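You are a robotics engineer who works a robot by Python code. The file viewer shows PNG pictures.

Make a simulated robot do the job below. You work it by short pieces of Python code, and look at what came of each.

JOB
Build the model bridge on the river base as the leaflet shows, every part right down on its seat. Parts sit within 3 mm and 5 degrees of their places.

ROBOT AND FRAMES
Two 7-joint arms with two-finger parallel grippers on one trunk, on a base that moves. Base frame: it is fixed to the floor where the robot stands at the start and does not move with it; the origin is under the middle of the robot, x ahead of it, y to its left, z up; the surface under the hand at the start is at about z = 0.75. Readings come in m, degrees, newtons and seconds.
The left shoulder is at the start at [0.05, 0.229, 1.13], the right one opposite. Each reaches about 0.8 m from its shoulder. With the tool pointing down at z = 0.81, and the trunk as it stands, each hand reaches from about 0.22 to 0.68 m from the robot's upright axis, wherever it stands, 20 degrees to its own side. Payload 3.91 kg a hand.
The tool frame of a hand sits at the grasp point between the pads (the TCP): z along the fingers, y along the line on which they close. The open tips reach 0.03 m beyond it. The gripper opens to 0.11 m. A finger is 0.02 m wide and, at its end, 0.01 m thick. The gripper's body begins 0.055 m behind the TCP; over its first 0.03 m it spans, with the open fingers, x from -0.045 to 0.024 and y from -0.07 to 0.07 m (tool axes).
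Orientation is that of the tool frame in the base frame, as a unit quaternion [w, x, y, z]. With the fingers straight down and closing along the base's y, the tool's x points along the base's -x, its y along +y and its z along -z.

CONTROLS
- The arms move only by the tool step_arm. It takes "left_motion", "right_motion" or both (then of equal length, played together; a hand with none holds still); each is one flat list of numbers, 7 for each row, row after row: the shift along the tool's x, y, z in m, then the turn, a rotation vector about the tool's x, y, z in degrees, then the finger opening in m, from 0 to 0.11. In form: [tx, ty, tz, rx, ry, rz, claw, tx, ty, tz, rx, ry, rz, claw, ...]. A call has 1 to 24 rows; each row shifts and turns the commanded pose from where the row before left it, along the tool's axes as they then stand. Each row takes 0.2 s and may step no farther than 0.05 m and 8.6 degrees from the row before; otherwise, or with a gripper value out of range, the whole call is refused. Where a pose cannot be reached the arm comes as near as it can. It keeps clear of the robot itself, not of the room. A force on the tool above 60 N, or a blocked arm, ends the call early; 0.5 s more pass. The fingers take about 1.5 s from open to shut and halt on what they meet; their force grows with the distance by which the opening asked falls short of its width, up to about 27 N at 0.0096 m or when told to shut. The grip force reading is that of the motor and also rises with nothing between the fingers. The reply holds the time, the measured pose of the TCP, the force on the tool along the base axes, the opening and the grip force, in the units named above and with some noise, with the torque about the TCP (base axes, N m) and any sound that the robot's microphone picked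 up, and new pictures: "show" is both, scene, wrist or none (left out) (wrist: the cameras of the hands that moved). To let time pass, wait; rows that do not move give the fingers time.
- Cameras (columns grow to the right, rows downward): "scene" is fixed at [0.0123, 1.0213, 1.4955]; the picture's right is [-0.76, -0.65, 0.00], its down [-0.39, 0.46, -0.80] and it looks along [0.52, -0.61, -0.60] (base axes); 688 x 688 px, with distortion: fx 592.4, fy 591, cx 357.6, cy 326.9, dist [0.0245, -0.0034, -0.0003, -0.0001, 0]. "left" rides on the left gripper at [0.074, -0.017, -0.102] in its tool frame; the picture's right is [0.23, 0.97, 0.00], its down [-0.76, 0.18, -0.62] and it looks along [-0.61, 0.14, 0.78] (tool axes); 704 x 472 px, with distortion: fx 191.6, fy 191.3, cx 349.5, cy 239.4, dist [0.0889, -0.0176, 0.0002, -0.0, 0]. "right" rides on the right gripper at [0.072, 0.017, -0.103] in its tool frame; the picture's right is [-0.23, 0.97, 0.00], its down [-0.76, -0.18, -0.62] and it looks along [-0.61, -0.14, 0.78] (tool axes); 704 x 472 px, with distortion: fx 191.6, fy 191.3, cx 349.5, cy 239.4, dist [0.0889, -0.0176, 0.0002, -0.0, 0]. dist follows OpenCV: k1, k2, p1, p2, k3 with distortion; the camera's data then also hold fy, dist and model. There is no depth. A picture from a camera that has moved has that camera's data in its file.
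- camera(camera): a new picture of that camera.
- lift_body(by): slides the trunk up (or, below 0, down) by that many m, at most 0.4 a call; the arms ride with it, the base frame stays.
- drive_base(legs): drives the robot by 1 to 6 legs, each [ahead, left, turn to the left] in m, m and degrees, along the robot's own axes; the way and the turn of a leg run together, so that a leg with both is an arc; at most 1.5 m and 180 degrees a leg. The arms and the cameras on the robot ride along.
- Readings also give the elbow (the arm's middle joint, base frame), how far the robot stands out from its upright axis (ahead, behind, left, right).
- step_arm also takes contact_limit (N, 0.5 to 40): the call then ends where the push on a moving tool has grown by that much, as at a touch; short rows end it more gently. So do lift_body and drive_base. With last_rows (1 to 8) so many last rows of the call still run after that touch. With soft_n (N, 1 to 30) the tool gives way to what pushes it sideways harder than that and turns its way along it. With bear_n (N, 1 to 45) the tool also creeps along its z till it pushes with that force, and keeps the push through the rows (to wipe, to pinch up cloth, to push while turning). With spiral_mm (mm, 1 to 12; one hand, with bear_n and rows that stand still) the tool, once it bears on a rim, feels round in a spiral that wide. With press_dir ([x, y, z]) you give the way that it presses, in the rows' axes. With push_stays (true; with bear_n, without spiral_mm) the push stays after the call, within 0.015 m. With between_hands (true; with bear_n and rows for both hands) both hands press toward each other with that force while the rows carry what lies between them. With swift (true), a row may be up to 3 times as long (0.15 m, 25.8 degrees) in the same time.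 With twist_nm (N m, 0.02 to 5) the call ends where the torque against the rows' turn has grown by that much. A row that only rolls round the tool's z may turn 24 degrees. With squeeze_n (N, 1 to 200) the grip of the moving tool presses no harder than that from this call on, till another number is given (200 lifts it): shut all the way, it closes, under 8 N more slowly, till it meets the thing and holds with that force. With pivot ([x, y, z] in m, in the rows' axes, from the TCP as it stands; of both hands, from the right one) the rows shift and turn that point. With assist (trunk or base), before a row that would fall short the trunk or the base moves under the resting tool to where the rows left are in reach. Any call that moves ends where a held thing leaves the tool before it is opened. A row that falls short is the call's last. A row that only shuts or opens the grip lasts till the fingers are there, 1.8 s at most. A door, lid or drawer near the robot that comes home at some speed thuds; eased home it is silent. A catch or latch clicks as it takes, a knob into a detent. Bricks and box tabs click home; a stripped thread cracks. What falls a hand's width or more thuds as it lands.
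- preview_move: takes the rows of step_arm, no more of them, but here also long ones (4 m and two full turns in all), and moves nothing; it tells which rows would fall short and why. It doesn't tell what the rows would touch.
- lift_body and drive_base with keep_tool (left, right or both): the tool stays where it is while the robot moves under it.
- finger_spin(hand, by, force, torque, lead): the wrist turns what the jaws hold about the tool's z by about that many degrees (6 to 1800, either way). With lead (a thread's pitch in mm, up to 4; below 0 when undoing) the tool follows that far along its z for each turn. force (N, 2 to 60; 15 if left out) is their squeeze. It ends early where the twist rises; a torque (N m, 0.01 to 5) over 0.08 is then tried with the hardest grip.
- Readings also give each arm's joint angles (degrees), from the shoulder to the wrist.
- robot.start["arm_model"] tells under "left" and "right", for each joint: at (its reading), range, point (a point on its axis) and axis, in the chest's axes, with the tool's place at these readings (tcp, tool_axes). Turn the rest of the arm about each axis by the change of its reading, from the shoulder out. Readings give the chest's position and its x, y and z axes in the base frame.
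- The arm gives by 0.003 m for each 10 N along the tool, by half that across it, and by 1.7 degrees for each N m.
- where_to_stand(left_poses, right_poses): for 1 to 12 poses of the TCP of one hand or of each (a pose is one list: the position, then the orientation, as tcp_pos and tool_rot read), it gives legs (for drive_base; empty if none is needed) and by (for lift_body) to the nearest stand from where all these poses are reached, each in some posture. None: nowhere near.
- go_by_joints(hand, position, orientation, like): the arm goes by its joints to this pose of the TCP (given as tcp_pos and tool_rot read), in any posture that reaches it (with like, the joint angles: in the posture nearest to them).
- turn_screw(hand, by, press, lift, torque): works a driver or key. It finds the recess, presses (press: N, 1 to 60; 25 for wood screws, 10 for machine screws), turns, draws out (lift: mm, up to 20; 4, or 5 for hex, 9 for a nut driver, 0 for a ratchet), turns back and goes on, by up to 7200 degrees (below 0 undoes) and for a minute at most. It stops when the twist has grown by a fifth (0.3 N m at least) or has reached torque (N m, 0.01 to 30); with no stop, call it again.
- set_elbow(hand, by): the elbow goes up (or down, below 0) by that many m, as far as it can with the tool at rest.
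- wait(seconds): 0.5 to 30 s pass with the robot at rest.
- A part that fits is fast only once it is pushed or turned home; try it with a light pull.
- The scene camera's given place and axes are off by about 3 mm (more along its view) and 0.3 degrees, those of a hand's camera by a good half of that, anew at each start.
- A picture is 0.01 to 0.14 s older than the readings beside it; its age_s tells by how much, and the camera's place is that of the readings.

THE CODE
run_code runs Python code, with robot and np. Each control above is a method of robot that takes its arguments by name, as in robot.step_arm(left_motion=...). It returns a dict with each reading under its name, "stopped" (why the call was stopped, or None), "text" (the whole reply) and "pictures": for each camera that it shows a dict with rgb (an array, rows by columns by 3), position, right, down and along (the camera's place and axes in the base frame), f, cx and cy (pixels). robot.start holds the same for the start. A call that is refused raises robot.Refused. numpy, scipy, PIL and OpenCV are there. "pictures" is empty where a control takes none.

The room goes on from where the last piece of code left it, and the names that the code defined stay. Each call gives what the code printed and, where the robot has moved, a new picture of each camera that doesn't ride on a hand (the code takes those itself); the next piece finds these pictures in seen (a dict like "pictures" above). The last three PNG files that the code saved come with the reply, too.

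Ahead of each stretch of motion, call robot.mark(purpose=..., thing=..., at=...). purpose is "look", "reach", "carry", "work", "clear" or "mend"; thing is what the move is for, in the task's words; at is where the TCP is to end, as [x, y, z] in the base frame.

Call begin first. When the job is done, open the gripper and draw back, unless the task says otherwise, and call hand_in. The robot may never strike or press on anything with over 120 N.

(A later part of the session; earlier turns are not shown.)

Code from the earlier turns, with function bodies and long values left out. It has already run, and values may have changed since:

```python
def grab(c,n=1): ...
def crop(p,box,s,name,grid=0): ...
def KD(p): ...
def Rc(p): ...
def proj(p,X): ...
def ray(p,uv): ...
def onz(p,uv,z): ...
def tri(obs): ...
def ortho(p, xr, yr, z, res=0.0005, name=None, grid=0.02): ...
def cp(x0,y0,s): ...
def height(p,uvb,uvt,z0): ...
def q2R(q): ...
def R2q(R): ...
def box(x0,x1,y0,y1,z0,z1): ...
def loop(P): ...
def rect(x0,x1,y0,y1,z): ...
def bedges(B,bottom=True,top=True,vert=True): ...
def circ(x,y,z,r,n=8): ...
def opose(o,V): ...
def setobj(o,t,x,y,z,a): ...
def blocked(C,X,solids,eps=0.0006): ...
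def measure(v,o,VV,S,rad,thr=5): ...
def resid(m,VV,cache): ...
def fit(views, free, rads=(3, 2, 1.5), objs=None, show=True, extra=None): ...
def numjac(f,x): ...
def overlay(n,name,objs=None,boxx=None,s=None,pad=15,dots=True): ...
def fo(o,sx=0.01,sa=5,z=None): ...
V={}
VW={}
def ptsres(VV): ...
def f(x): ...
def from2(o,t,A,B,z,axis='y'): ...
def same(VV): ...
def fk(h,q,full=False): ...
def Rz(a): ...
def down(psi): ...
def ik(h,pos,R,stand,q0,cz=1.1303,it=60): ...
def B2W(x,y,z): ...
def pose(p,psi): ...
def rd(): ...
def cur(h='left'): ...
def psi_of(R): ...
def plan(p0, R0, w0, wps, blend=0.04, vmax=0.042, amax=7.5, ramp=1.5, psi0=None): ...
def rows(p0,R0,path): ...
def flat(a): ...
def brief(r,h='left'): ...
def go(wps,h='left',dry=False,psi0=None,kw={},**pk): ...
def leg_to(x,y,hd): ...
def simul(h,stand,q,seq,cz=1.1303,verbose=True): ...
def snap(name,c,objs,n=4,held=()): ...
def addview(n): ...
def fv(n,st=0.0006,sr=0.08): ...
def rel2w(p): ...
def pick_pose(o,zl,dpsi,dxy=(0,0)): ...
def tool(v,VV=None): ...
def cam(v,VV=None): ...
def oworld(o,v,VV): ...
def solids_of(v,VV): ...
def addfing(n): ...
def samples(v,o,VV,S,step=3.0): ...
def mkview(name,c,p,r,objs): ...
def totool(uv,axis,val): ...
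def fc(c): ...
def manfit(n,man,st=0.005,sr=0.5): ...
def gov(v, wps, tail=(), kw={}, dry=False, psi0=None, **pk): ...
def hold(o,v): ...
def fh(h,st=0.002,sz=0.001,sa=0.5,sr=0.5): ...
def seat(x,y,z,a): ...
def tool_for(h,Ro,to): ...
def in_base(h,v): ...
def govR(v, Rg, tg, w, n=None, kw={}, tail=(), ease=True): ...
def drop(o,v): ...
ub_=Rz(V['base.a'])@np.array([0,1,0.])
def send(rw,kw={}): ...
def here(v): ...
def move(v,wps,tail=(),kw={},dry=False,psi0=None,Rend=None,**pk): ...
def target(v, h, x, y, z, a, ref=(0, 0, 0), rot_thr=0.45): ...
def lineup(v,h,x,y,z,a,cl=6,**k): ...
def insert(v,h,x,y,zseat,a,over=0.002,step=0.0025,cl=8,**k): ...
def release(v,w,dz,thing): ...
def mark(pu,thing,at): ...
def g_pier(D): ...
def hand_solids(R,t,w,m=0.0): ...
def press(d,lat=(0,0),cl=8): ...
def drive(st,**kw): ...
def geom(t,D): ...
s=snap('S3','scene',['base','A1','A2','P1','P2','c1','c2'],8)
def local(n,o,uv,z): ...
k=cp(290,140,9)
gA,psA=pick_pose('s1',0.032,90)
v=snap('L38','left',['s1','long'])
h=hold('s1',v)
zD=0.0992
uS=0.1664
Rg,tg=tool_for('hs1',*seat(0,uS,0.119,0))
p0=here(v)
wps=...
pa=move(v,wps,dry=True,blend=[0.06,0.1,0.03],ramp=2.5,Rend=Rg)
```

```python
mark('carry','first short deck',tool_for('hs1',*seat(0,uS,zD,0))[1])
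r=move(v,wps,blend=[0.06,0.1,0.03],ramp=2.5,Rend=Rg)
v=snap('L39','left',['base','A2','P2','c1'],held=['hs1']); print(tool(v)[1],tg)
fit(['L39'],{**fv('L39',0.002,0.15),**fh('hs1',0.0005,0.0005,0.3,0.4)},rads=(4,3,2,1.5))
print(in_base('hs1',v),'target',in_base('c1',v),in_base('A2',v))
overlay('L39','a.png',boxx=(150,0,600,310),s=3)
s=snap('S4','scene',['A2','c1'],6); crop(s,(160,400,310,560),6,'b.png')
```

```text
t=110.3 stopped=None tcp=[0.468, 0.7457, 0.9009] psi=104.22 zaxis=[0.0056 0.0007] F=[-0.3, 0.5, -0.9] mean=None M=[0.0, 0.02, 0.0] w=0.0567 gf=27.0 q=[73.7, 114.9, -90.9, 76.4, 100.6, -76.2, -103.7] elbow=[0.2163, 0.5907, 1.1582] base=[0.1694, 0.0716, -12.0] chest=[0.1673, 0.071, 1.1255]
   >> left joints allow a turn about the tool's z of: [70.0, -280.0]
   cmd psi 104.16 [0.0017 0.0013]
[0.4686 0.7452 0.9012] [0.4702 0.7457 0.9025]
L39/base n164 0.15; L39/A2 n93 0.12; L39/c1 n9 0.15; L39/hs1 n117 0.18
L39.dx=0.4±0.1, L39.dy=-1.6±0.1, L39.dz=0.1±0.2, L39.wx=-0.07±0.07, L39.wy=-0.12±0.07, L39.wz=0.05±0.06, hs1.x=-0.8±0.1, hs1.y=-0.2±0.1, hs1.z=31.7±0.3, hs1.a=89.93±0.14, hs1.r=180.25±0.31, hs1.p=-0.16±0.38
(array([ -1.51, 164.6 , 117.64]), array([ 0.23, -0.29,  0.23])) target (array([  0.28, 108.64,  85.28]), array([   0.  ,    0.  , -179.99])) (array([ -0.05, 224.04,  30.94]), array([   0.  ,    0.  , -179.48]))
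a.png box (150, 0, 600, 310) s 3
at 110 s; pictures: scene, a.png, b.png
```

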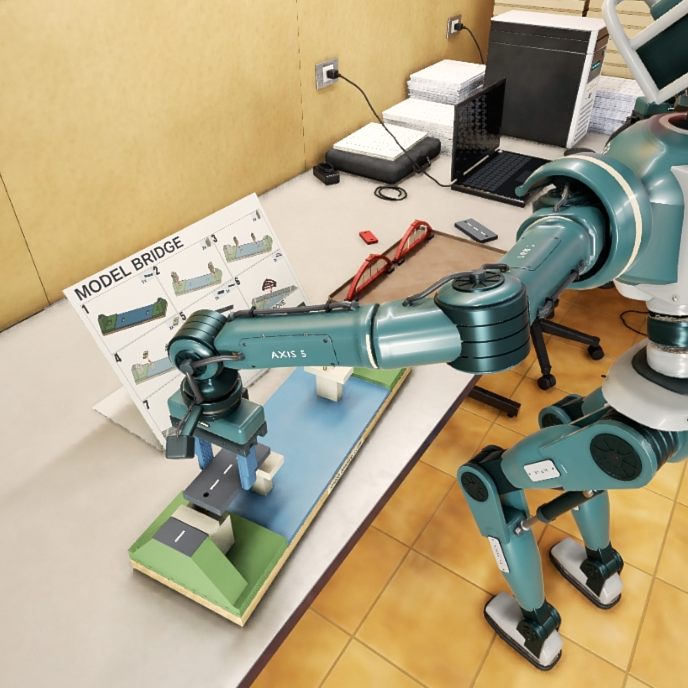

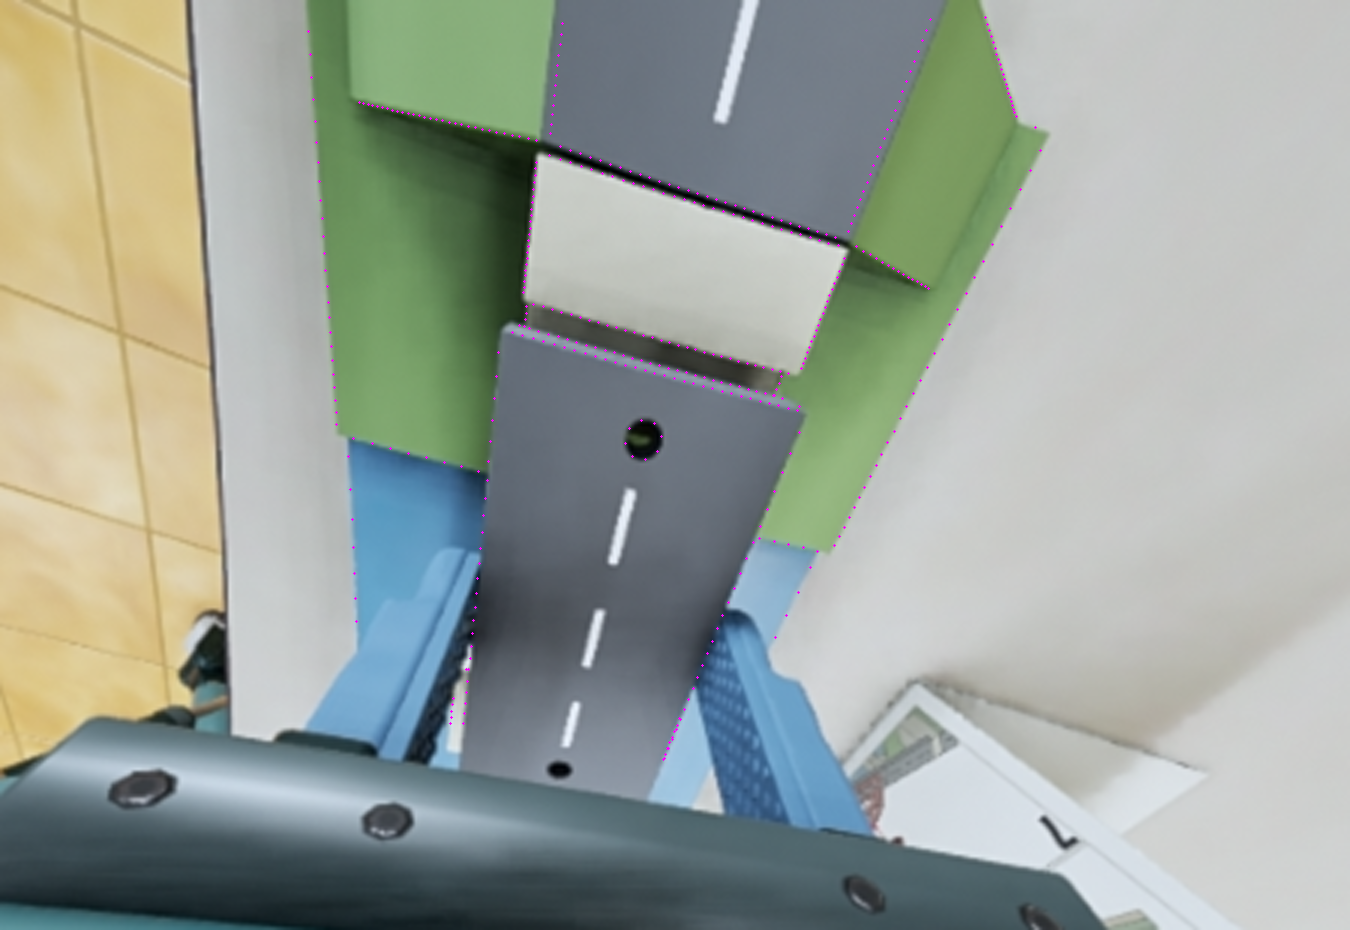

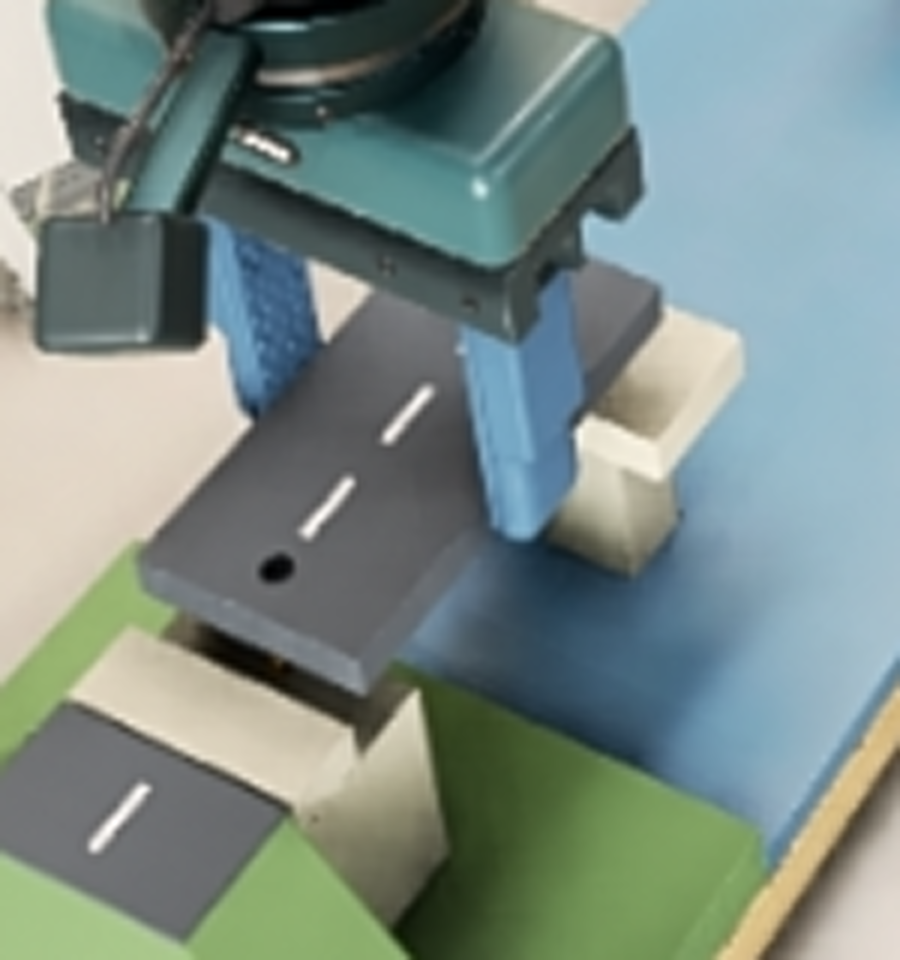

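```python
V['rt']=0.0287
r=lineup(v,'hs1',0,uS,0.1115,0)
v=snap('L40','left',['base','A2','P2','c1'],held=['hs1'])
fit(['L40'],{**fv('L40',0.002,0.15),**fh('hs1',0.0003,0.0003,0.2,0.3)},rads=(4,3,2,1.5))
print(in_base('hs1',v))
overlay('L40','a.png',boxx=(290,40,470,290),s=4)
```

```text
shift [ 1.   2.1 -6.1] turn [0. 0. 0.]
t=111.2 stopped=None tcp=[0.4692, 0.7495, 0.8949] psi=104.22 zaxis=[0.0056 0.0007] F=[0.3, 0.6, -1.1] mean=None M=[-0.02, 0.01, -0.01] w=0.0567 gf=27.0 q=[73.8, 114.3, -91.8, 75.6, 100.9, -75.4, -104.1] elbow=[0.2186, 0.59, 1.1511] base=[0.1694, 0.0717, -12.0] chest=[0.1673, 0.0709, 1.1255]
   >> left joints allow a turn about the tool's z of: [60.0, -280.0]
   cmd psi 104.16 [0.0017 0.0013]
L40/base n175 0.27; L40/A2 n58 0.93; L40/c1 n6 0.48; L40/hs1 n117 0.19
L40.dx=-0.2±0.2, L40.dy=-2.4±0.1, L40.dz=-0.3±0.2, L40.wx=-0.19±0.12, L40.wy=-0.12±0.08, L40.wz=-0.13±0.09, hs1.x=-0.8±0.1, hs1.y=-0.2±0.1, hs1.z=31.7±0.3, hs1.a=89.92±0.12, hs1.r=180.35±0.26, hs1.p=-0.19±0.29
(array([  0.24, 167.38, 112.09]), array([ 0.26, -0.25,  0.14]))
a.png box (290, 40, 470, 290) s 4
at 111 s; pictures: scene, a.png
```

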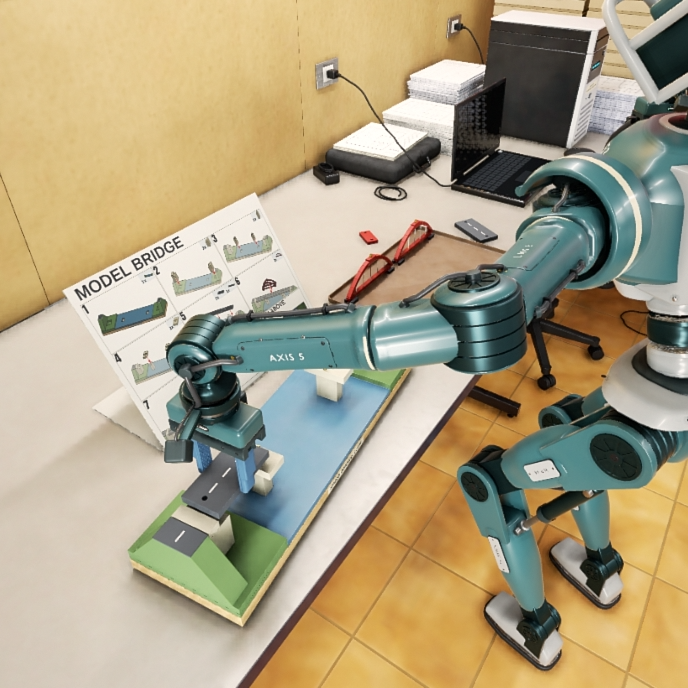

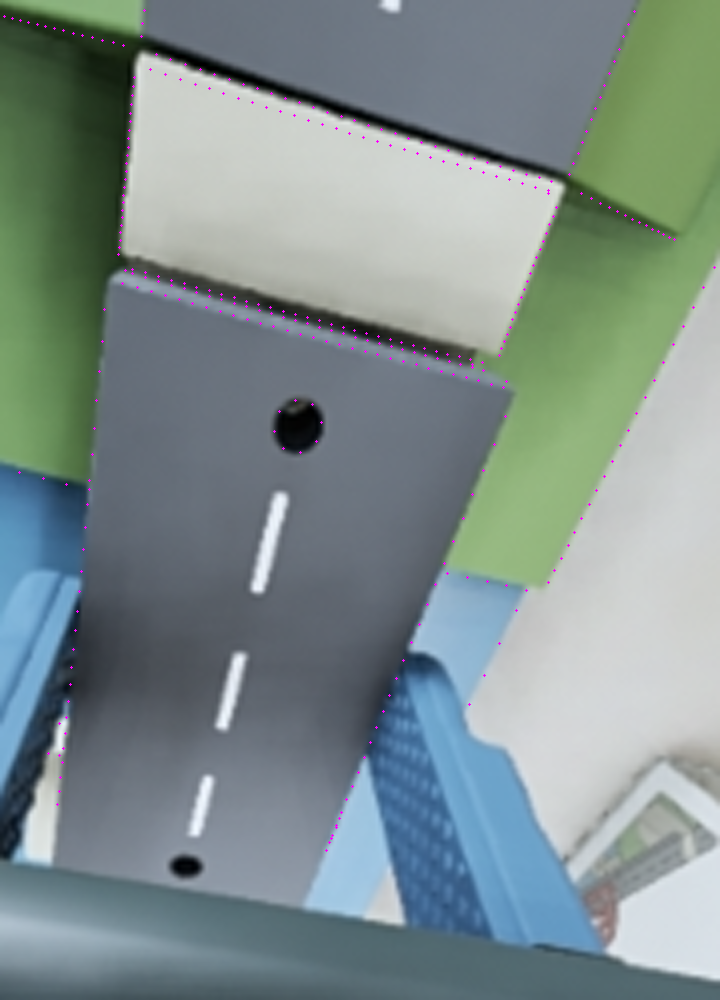

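```python
def init(v,p):
    for k,x in zip('xyz',p-v['tt']): V[v['name']+'.d'+k]=float(x); V[v['name']+'.w'+k]=0.
init(v,tool(VW['L39'])[1]+np.array([1,2.1,-6.1])/1000)
fit(['L40'],{**fv('L40',0.003,0.12),**fh('hs1',0.0003,0.0003,0.2,0.3)},rads=(2,1.5,1.5))
print(in_base('hs1',v))
overlay('L40','a.png',boxx=(290,40,470,290),s=4)
```

```text
L40/base n189 0.19; L40/A2 n91 0.18; L40/c1 n7 0.11; L40/hs1 n117 0.18
L40.dx=0.2±0.1, L40.dy=-3.7±0.1, L40.dz=-0.1±0.2, L40.wx=-0.04±0.07, L40.wy=-0.06±0.07, L40.wz=-0.03±0.06, hs1.x=-0.8±0.1, hs1.y=-0.2±0.1, hs1.z=31.8±0.3, hs1.a=89.91±0.12, hs1.r=180.43±0.26, hs1.p=-0.21±0.29
(array([  0.36, 166.16, 112.29]), array([ 0.51, -0.21,  0.25]))
a.png box (290, 40, 470, 290) s 4
at 111 s; pictures: a.png
```

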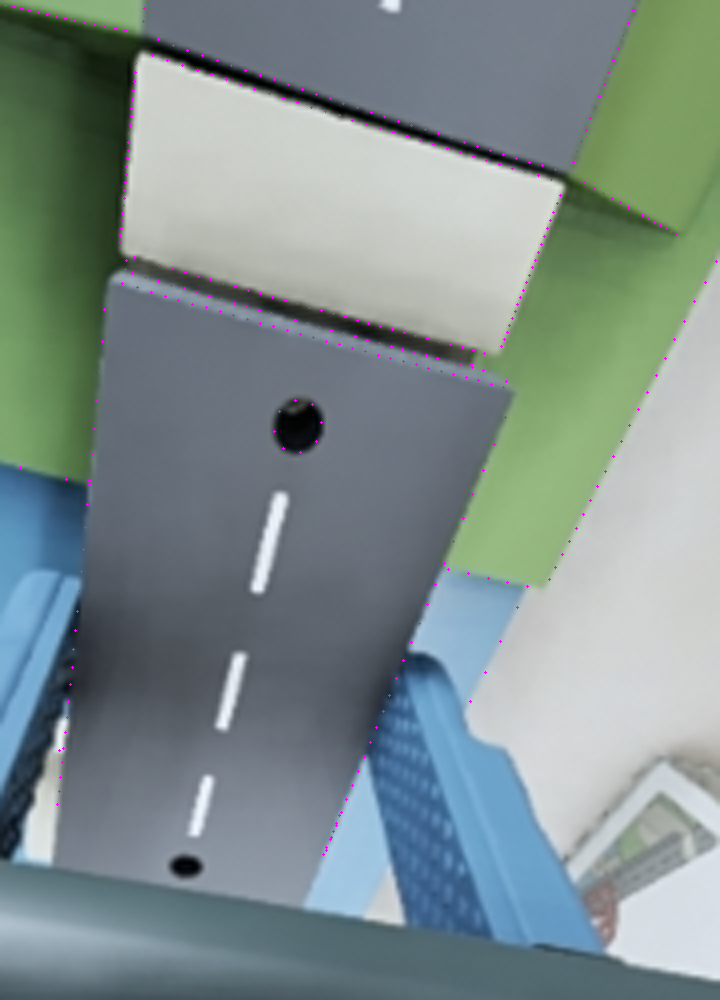

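```python
pb=tool(v)[1]
r=insert(v,'hs1',0.0001,0.1663,zD,0,step=0.0025,over=0.0025,rot_thr=1)
v=snap('L41','left',['base','A2','P2','c1'],held=['hs1']); init(v,pb+[0,0,-0.013])
fit(['L41'],{**fv('L41',0.003,0.12),**fh('hs1',0.0003,0.0003,0.2,0.3)},rads=(3,2,1.5))
print(in_base('hs1',v))
overlay('L41','a.png',boxx=(290,40,470,290),s=4,dots=False)
s=grab('scene',6); crop(s,(160,420,310,560),6,'b.png')
```

```text
shift [ -0.3   0.1 -15.6] turn [0. 0. 0.]
t=113.2 stopped=None tcp=[0.4693, 0.748, 0.8819] psi=104.13 zaxis=[0.004  0.0019] F=[-1.2, 0.6, 3.4] mean=[-0.13, 0.65, 4.4] M=[0.01, 0.14, 0.01] w=0.0567 gf=26.7 q=[74.0, 113.5, -94.3, 75.0, 101.5, -73.1, -104.2] elbow=[0.2234, 0.5909, 1.1515] base=[0.1694, 0.0717, -12.0] chest=[0.1671, 0.0705, 1.1256]
   >> left joints allow a turn about the tool's z of: [60.0, -280.0]
   cmd psi 104.16 [0.0017 0.0013]
L41/base n186 0.22; L41/A2 n93 0.20; L41/c1 n5 0.28; L41/hs1 n117 0.17
L41.dx=1.0±0.1, L41.dy=-2.8±0.1, L41.dz=0.1±0.2, L41.wx=-0.11±0.07, L41.wy=-0.12±0.06, L41.wz=0.05±0.05, hs1.x=-0.6±0.1, hs1.y=-0.2±0.1, hs1.z=31.8±0.3, hs1.a=89.88±0.12, hs1.r=180.60±0.24, hs1.p=-0.23±0.29
(array([  0.47, 166.51,  98.78]), array([ 0.64, -0.13,  0.33]))
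a.png box (290, 40, 470, 290) s 4
at 113 s; pictures: scene, a.png, b.png
```

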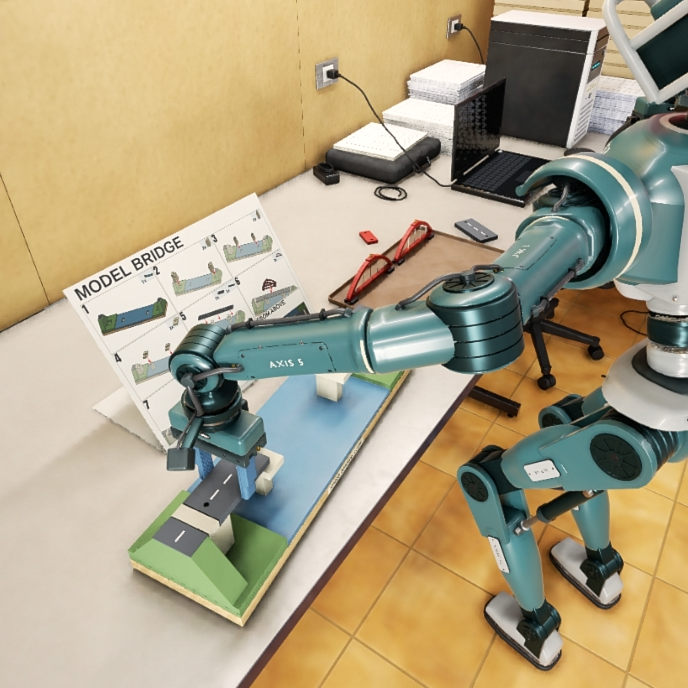

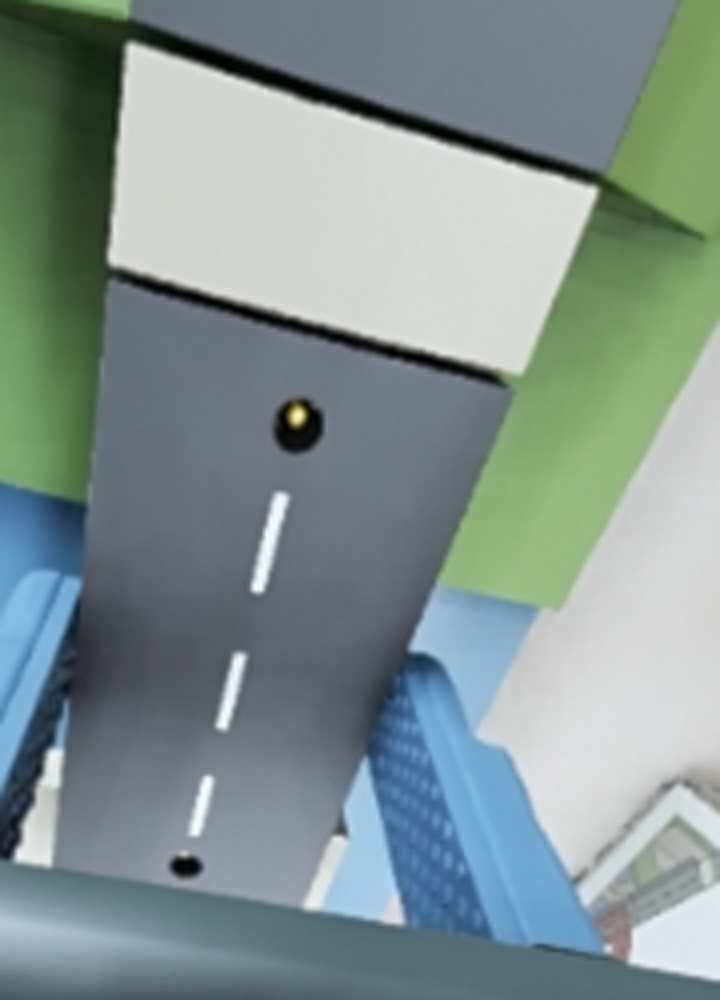

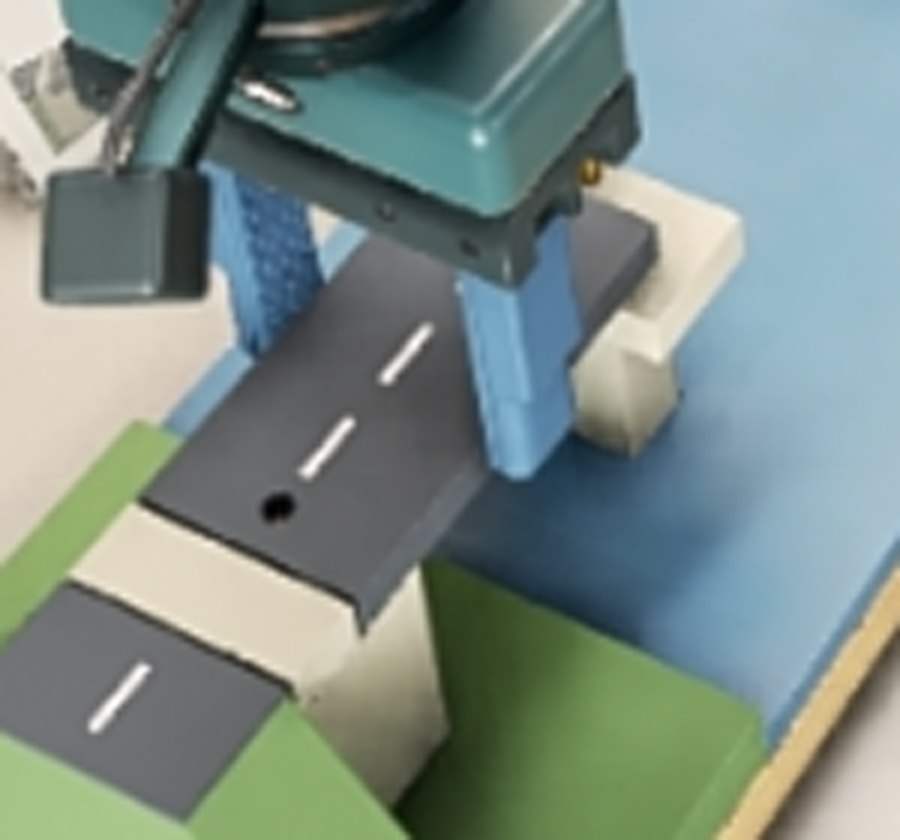

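```python
drop('s1',v); pb=tool(v)[1]
r=release(v,0.074,0.04,'first short deck')
v=snap('L42','left',['base','A2','P2','c1','s1']); init(v,pb+[0,0,0.038])
fit(['L42'],{**fv('L42',0.003,0.12)},objs=['base','A2'],rads=(4,3,2))
fit(['L42'],{**fv('L42',0.003,0.12),**fo('s1',0.001,0.5,0.001),'s1.r':0.5},rads=(2,1.5)); print(in_base('s1',v))
for n,zz,nm in (('L38',0.7665,'a.png'),('L33',0.7665,'b.png')):
    ortho(cam(VW[n]),(0.42,0.56),(-0.06,0.22),zz,0.00025,nm,0.02)
```

```text
t=115.1 stopped=None tcp=[0.4694, 0.7473, 0.9188] psi=104.13 zaxis=[0.004  0.0019] F=[-0.2, 0.0, -0.4] mean=None M=[-0.01, 0.04, 0.01] w=0.0739 gf=0.1 q=[72.8, 115.4, -87.1, 76.3, 100.2, -79.2, -103.7] elbow=[0.2132, 0.5906, 1.1596] base=[0.1695, 0.0717, -12.0] chest=[0.1673, 0.0709, 1.1255]
   >> left joints allow a turn about the tool's z of: [60.0, -280.0]
   cmd psi 104.16 [0.0017 0.0013]
L42/base n201 0.15; L42/A2 n80 0.12
L42.dx=0.1±0.2, L42.dy=-0.9±0.1, L42.dz=0.8±0.3, L42.wx=0.00±0.08, L42.wy=-0.05±0.08, L42.wz=0.01±0.06
L42/base n201 0.15; L42/A2 n80 0.12; L42/c1 n39 0.12; L42/s1 n142 0.18
L42.dx=0.2±0.2, L42.dy=-0.9±0.1, L42.dz=0.8±0.2, L42.wx=-0.01±0.07, L42.wy=-0.05±0.07, L42.wz=0.02±0.06, s1.x=470.7±0.2, s1.y=745.1±0.1, s1.a=14.35±0.16, s1.z=851.4±0.5, s1.r=0.18±0.35
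(array([  0.47, 166.5 ,  99.4 ]), array([0.18, 0.  , 0.18]))
at 115 s; pictures: scene, a.png, b.png
```

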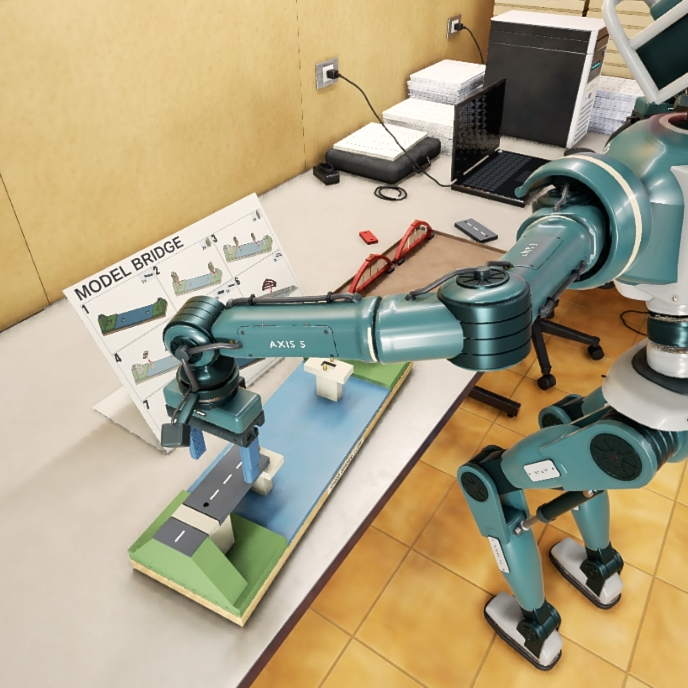

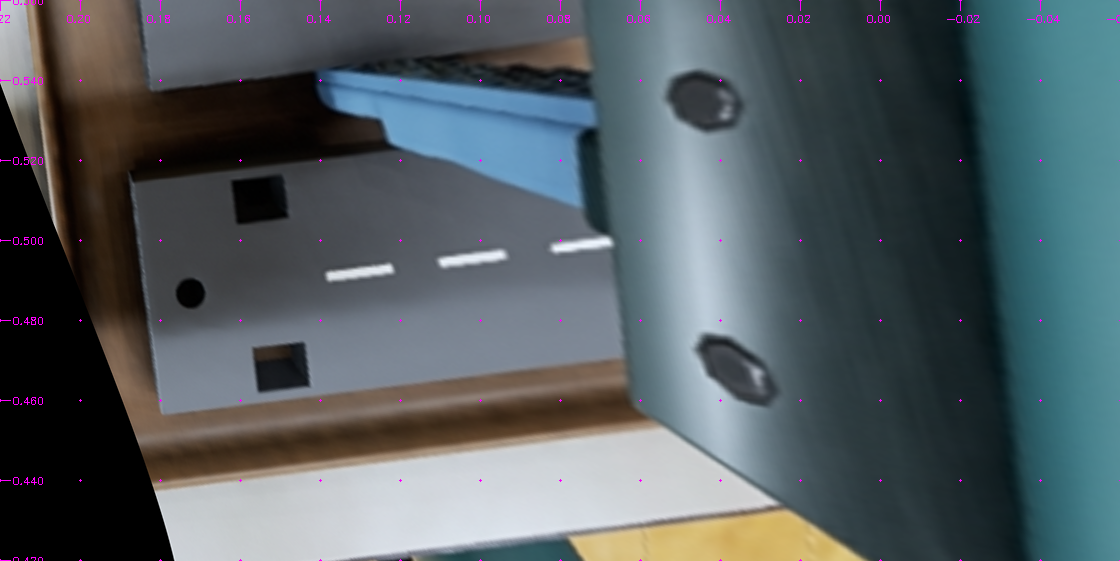

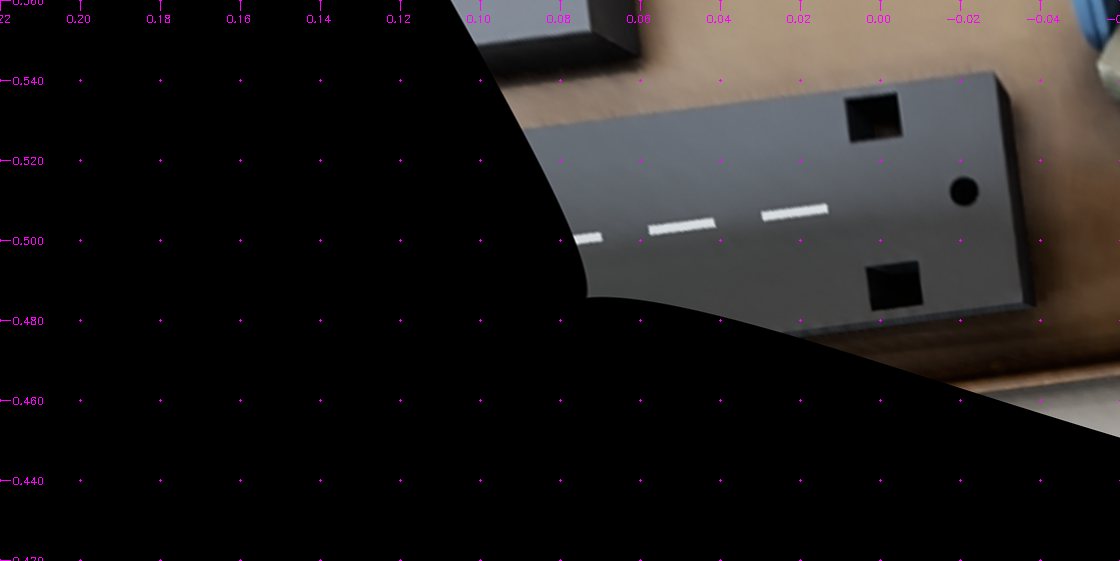

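```python
gA,psA=pick_pose('long',0.0325,90,(0.0012,0)); print(gA,psA)
mark('reach','long deck',gA)
wps=[(np.array([0.555,0.33,0.92]),100,0.07),(gA+[0.02,0.07,0.125],psA+0.5,0.068),(gA+[0,0,0.075],psA,0.066),(gA+[0,0,0.032],psA,0.066)]
pa=move(v,wps,dry=True,psi0=104,blend=[0.12,0.05,0.02],ramp=2); print(np.array([np.r_[p,psi_of(R)] for p,R,w in pa]))
```

```text
[0.5007 0.0758 0.7888] 97.20255566927852
20 rows; every row is in reach
[[  0.4719   0.7349   0.9204 104.0634]
 [  0.4781   0.705    0.9204 103.7627]
 [  0.4863   0.665    0.9203 103.3618]
 [  0.4945   0.6251   0.9203 102.9609]
 [  0.5027   0.5851   0.9202 102.56  ]
 [  0.5109   0.5452   0.9202 102.1591]
 [  0.5191   0.5052   0.9202 101.7582]
 [  0.5273   0.4653   0.9201 101.3572]
 [  0.5351   0.4252   0.9201 100.9535]
 [  0.541    0.3849   0.9198 100.5337]
 [  0.5444   0.3443   0.9194 100.0949]
 [  0.5447   0.3035   0.9187  99.636 ]
 [  0.5417   0.2628   0.9177  99.1572]
 [  0.535    0.2226   0.9164  98.661 ]
 [  0.5275   0.1826   0.9146  98.1647]
 [  0.5192   0.1437   0.906   97.7368]
 [  0.5101   0.1088   0.8873  97.4381]
 [  0.5018   0.0794   0.861   97.2287]
 [  0.5007   0.0758   0.831   97.2026]
 [  0.5007   0.0758   0.8208  97.2026]]
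at 115 s; pictures: scene
```

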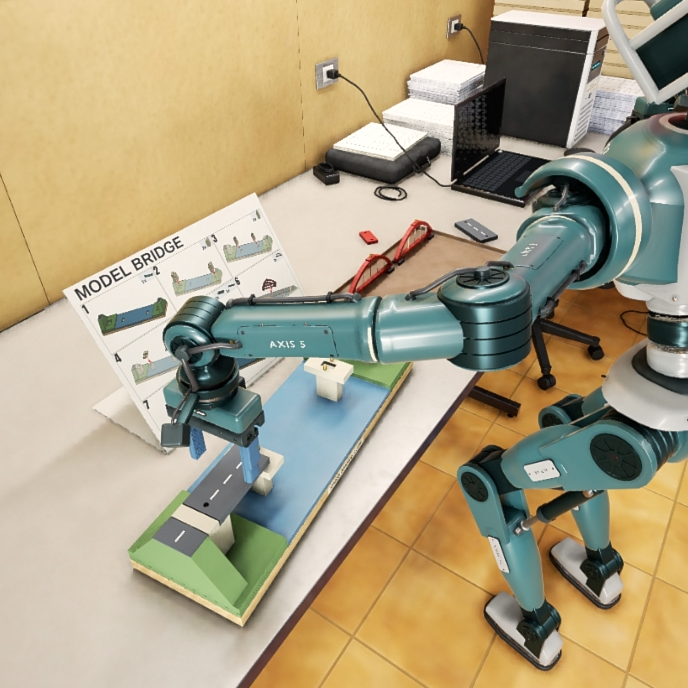

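```python
r=move(v,wps,psi0=104,blend=[0.12,0.05,0.02],ramp=2)
v=snap('L43','left',['long']); print(tool(v)[1])
fit(['L43'],{**fv('L43',0.002,0.12)},rads=(5,3,2)); print(tool(v))
overlay('L43','a.png',boxx=(0,0,704,330),s=2)
ortho(cam(v),(0.42,0.56),(-0.0,0.22),0.7665,0.00025,'b.png',0.02)
```

```text
t=119.4 stopped=None tcp=[0.5003, 0.0786, 0.8195] psi=97.62 zaxis=[0.0041 0.0017] F=[-0.2, 0.3, 0.5] mean=None M=[-0.02, 0.03, 0.01] w=0.0662 gf=0.1 q=[65.7, 31.5, -88.2, 120.9, 66.6, -91.5, 18.3] elbow=[0.5374, 0.376, 1.0128] base=[0.1694, 0.0716, -12.0] chest=[0.166, 0.0717, 1.1236]
   >> left joints allow a turn about the tool's z of: [200.0, -170.0]
   cmd psi 97.20 [0. 0.]
[0.5012 0.0777 0.8208]
L43/long n108 0.11
L43.dx=0.5±0.2, L43.dy=0.3±0.1, L43.dz=-0.3±0.5, L43.wx=-0.00±0.12, L43.wy=-0.00±0.12, L43.wz=-0.01±0.08
(array([[-0.1328,  0.9911,  0.0021],
       [ 0.9911,  0.1328,  0.0026],
       [ 0.0023,  0.0024, -1.    ]]), array([0.5017, 0.078 , 0.8204]))
a.png box (0, 0, 704, 330) s 2
at 119 s; pictures: scene, a.png, b.png
```

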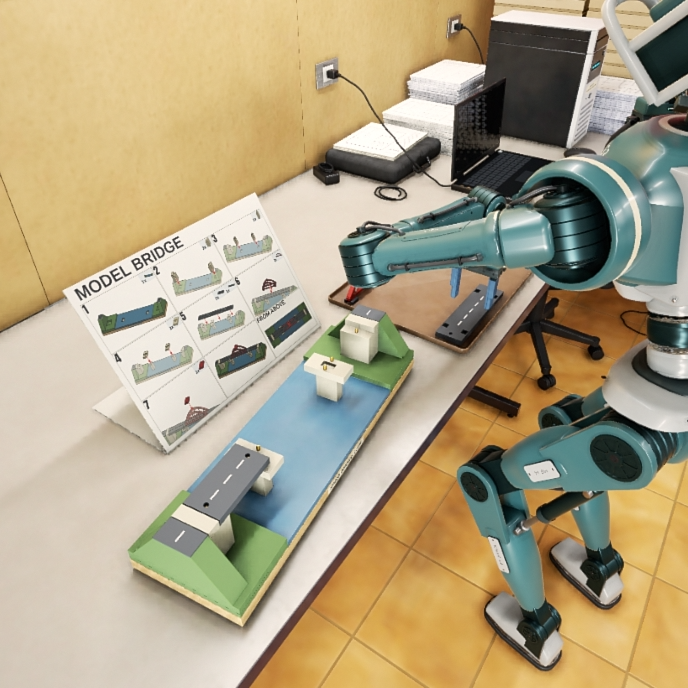

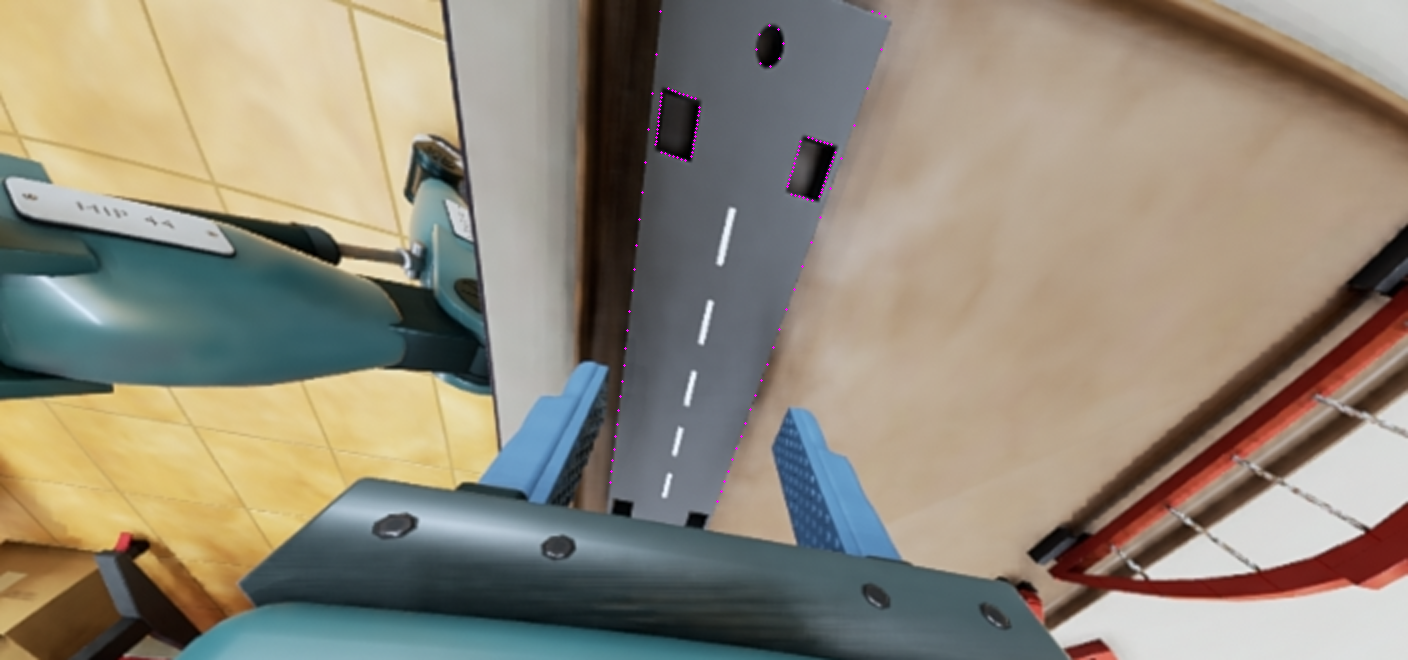

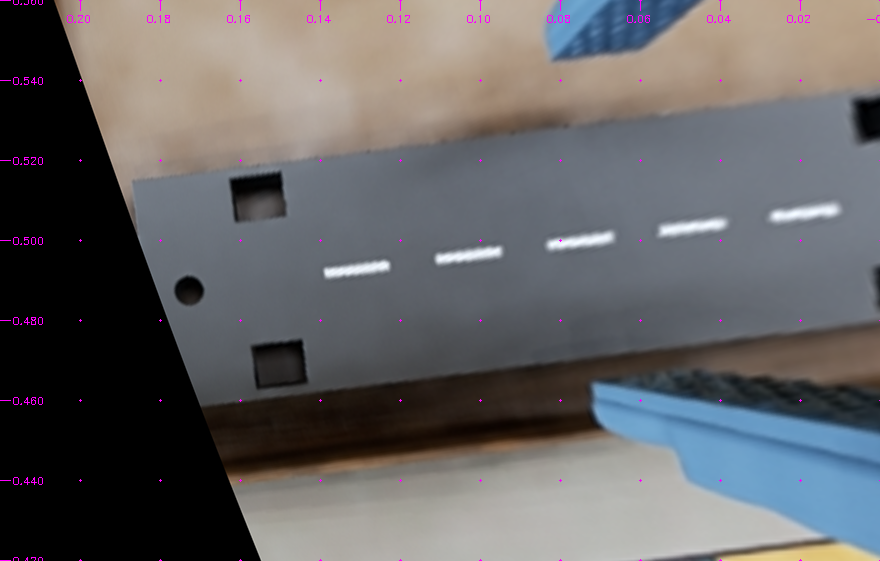

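```python
gA,psA=pick_pose('long',0.0325,90,(0.0015,0))
r=move(v,[(gA+[0,0,0.024],psA-0.2,0.066),(gA,psA-0.2,0.066)],vmax=0.014,blend=0.008,kw=dict(contact_limit=5))
if not r['stopped'] and abs(r['left_force'][2])<2.5:
    r=send(np.array([[0,0,0,0,0,0,0.04]]))
v=snap('L44','left',['long']); init(v,gA)
fit(['L44'],fv('L44',0.002,0.12),rads=(4,3,2))
h=hold('long',v); fit(['L44'],fh(h),objs=[h],rads=(2,1.5))
overlay('L44','b.png',boxx=(200,0,520,300)); print(tool(v))
```

```text
t=121.3 stopped=None tcp=[0.5, 0.0763, 0.7875] psi=96.97 zaxis=[0.004  0.0045] F=[-0.1, 0.6, 0.2] mean=None M=[0.01, 0.01, -0.05] w=0.0662 gf=0.0 q=[62.8, 31.0, -90.6, 118.2, 62.4, -88.4, 16.7] elbow=[0.5352, 0.3714, 0.9974] base=[0.1694, 0.0716, -12.0] chest=[0.166, 0.0718, 1.1236]
   >> left joints allow a turn about the tool's z of: [200.0, -180.0]
   cmd psi 97.00 [0. 0.]
t=121.8 stopped=None tcp=[0.5001, 0.076, 0.7874] psi=96.97 zaxis=[0.004  0.0045] F=[0.0, -0.5, 0.7] mean=[0.21, 0.01, -0.08] M=[0.02, 0.01, -0.01] w=0.0572 gf=27.4 q=[62.8, 31.0, -90.6, 118.1, 62.4, -88.4, 16.6] elbow=[0.5352, 0.3714, 0.9974] base=[0.1694, 0.0716, -12.0] chest=[0.1661, 0.0717, 1.1236]
   >> left joints allow a turn about the tool's z of: [200.0, -180.0]
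   cmd psi 97.00 [0. 0.]
L44/long n108 0.11
L44.dx=-1.6±0.1, L44.dy=-0.2±0.1, L44.dz=-0.2±0.3, L44.wx=-0.00±0.12, L44.wy=0.00±0.12, L44.wz=0.06±0.08
L44/hlong n108 0.11
hlong.x=-0.5±0.1, hlong.y=-0.2±0.2, hlong.z=33.1±0.5, hlong.a=90.08±0.12, hlong.r=179.87±0.37, hlong.p=-0.03±0.47
b.png box (200, 0, 520, 300) s 3
(array([[-0.1256,  0.9921,  0.0015],
       [ 0.9921,  0.1256,  0.0026],
       [ 0.0024,  0.0018, -1.    ]]), array([0.4996, 0.076 , 0.7893]))
at 122 s; pictures: scene, b.png
```

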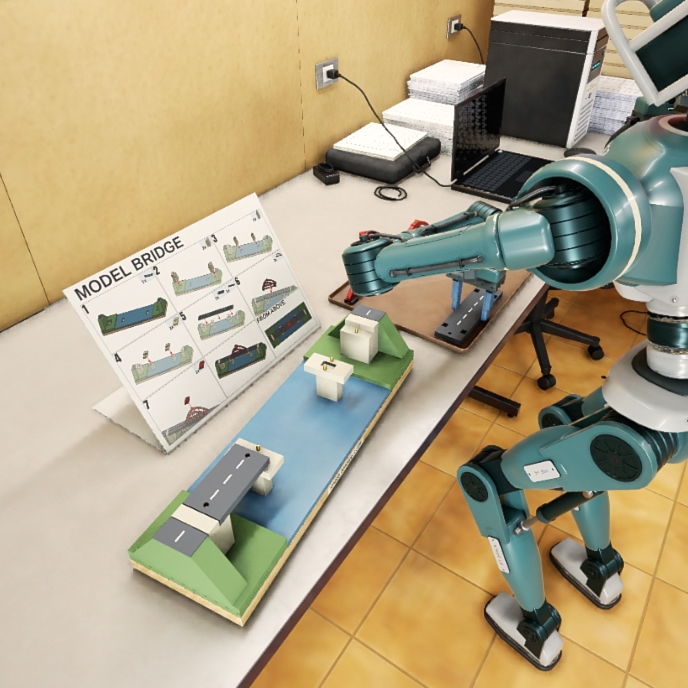

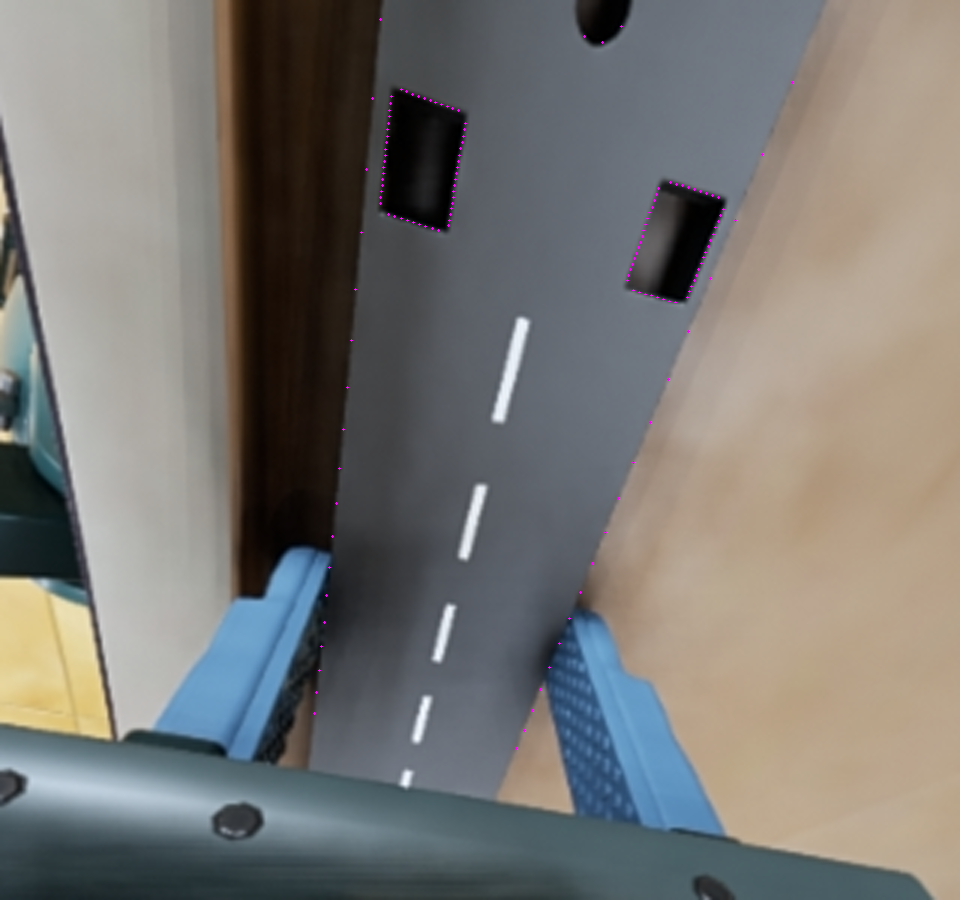

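```python
Rg,tg=tool_for('hlong',*seat(0.0005,-0.0005,0.121,0.1)); print(tg,psi_of(Rg))
p0=here(v)
wps=[(np.r_[p0[:2]+[0.006,0.0],0.932],97.5,0.04),(np.array([0.555,0.32,0.935]),101,0.04),(np.r_[(tg-0.02*ub_)[:2],0.932],psi_of(Rg),0.04),(tg,psi_of(Rg),0.04)]
pa=move(v,wps,dry=True,blend=[0.06,0.1,0.03],ramp=2.5,Rend=Rg); print(np.array([np.r_[p,psi_of(R)] for p,R,w in pa]))
```

```text
[0.5117 0.5836 0.9061] 104.34491081153026
18 rows; every row is in reach
[[  0.4999   0.076    0.7976  97.0313]
 [  0.5009   0.076    0.8224  97.1177]
 [  0.5027   0.076    0.8636  97.2617]
 [  0.5056   0.0819   0.9041  97.487 ]
 [  0.5127   0.112    0.9296  98.0052]
 [  0.521    0.1521   0.9329  98.5919]
 [  0.5292   0.1926   0.9334  99.1729]
 [  0.5373   0.2332   0.9339  99.754 ]
 [  0.5432   0.2741   0.9343 100.3363]
 [  0.546    0.3153   0.9344 100.9176]
 [  0.5457   0.3566   0.9343 101.4947]
 [  0.5424   0.3978   0.934  102.0642]
 [  0.5363   0.4386   0.9335 102.6247]
 [  0.5299   0.4795   0.933  103.1837]
 [  0.5235   0.5203   0.9325 103.7427]
 [  0.5168   0.5606   0.9284 104.2572]
 [  0.5129   0.5787   0.9126 104.3449]
 [  0.5117   0.5836   0.9061 104.3449]]
at 122 s; pictures: scene
```

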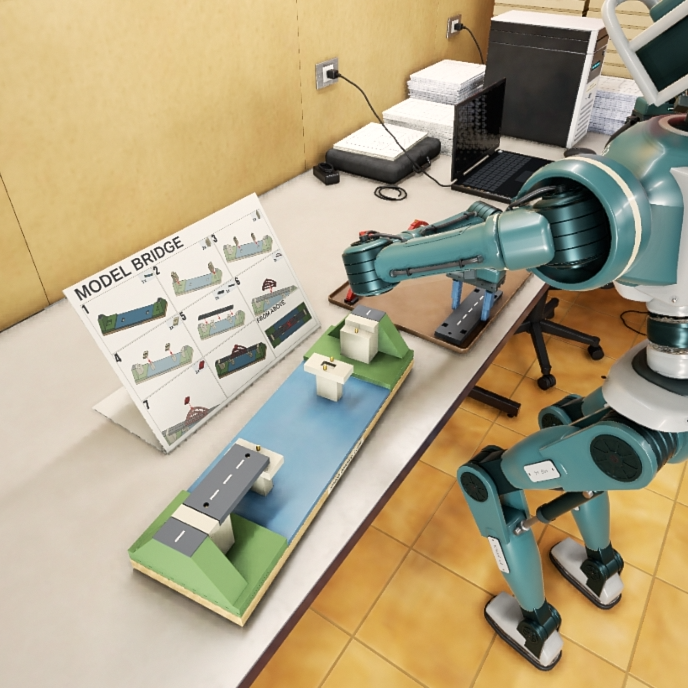

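```python
mark('carry','long deck',tool_for('hlong',*seat(0.0005,-0.0005,zD,0))[1])
r=move(v,wps,blend=[0.06,0.1,0.03],ramp=2.5,Rend=Rg)
v=snap('L45','left',['base','P1','P2','c1','c2','s1'],held=['hlong']); print(tool(v)[1],tg)
fit(['L45'],{**fv('L45',0.002,0.12),**fh('hlong',0.0005,0.0005,0.3,0.4)},rads=(4,3,2,1.5))
print(in_base('hlong',v))
overlay('L45','a.png',boxx=(150,0,600,310),s=3)
s=snap('S5','scene',['base','c1','c2','s1'],6); crop(s,(200,330,380,510),6,'b.png')
```

```text
t=125.9 stopped=None tcp=[0.5098, 0.5849, 0.9062] psi=104.38 zaxis=[0.0033 0.0075] F=[-0.8, -0.3, -0.9] mean=None M=[-0.01, 0.0, 0.01] w=0.0574 gf=26.9 q=[68.2, 115.4, -83.7, 108.8, 94.2, -74.1, -70.2] elbow=[0.2163, 0.5915, 1.1744] base=[0.1694, 0.0717, -12.0] chest=[0.166, 0.0722, 1.1308]
   >> left joints allow a turn about the tool's z of: [100.0, -240.0]
   cmd psi 104.34 [-0.0001  0.0023]
[0.5116 0.5845 0.9063] [0.5117 0.5836 0.9061]
L45/base n31 0.13; L45/c1 n4 0.64; L45/hlong n109 0.16
L45.dx=-0.8±0.4, L45.dy=-0.6±0.7, L45.dz=0.1±0.8, L45.wx=-0.02±0.12, L45.wy=0.03±0.11, L45.wz=-0.02±0.11, hlong.x=-0.5±0.1, hlong.y=-0.2±0.1, hlong.z=33.1±0.4, hlong.a=90.07±0.11, hlong.r=179.99±0.27, hlong.p=-0.08±0.38
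(array([ -0.14,  -0.  , 121.26]), array([ 0.34, -0.28,  0.24]))
a.png box (150, 0, 600, 310) s 3
at 126 s; pictures: scene, a.png, b.png
```

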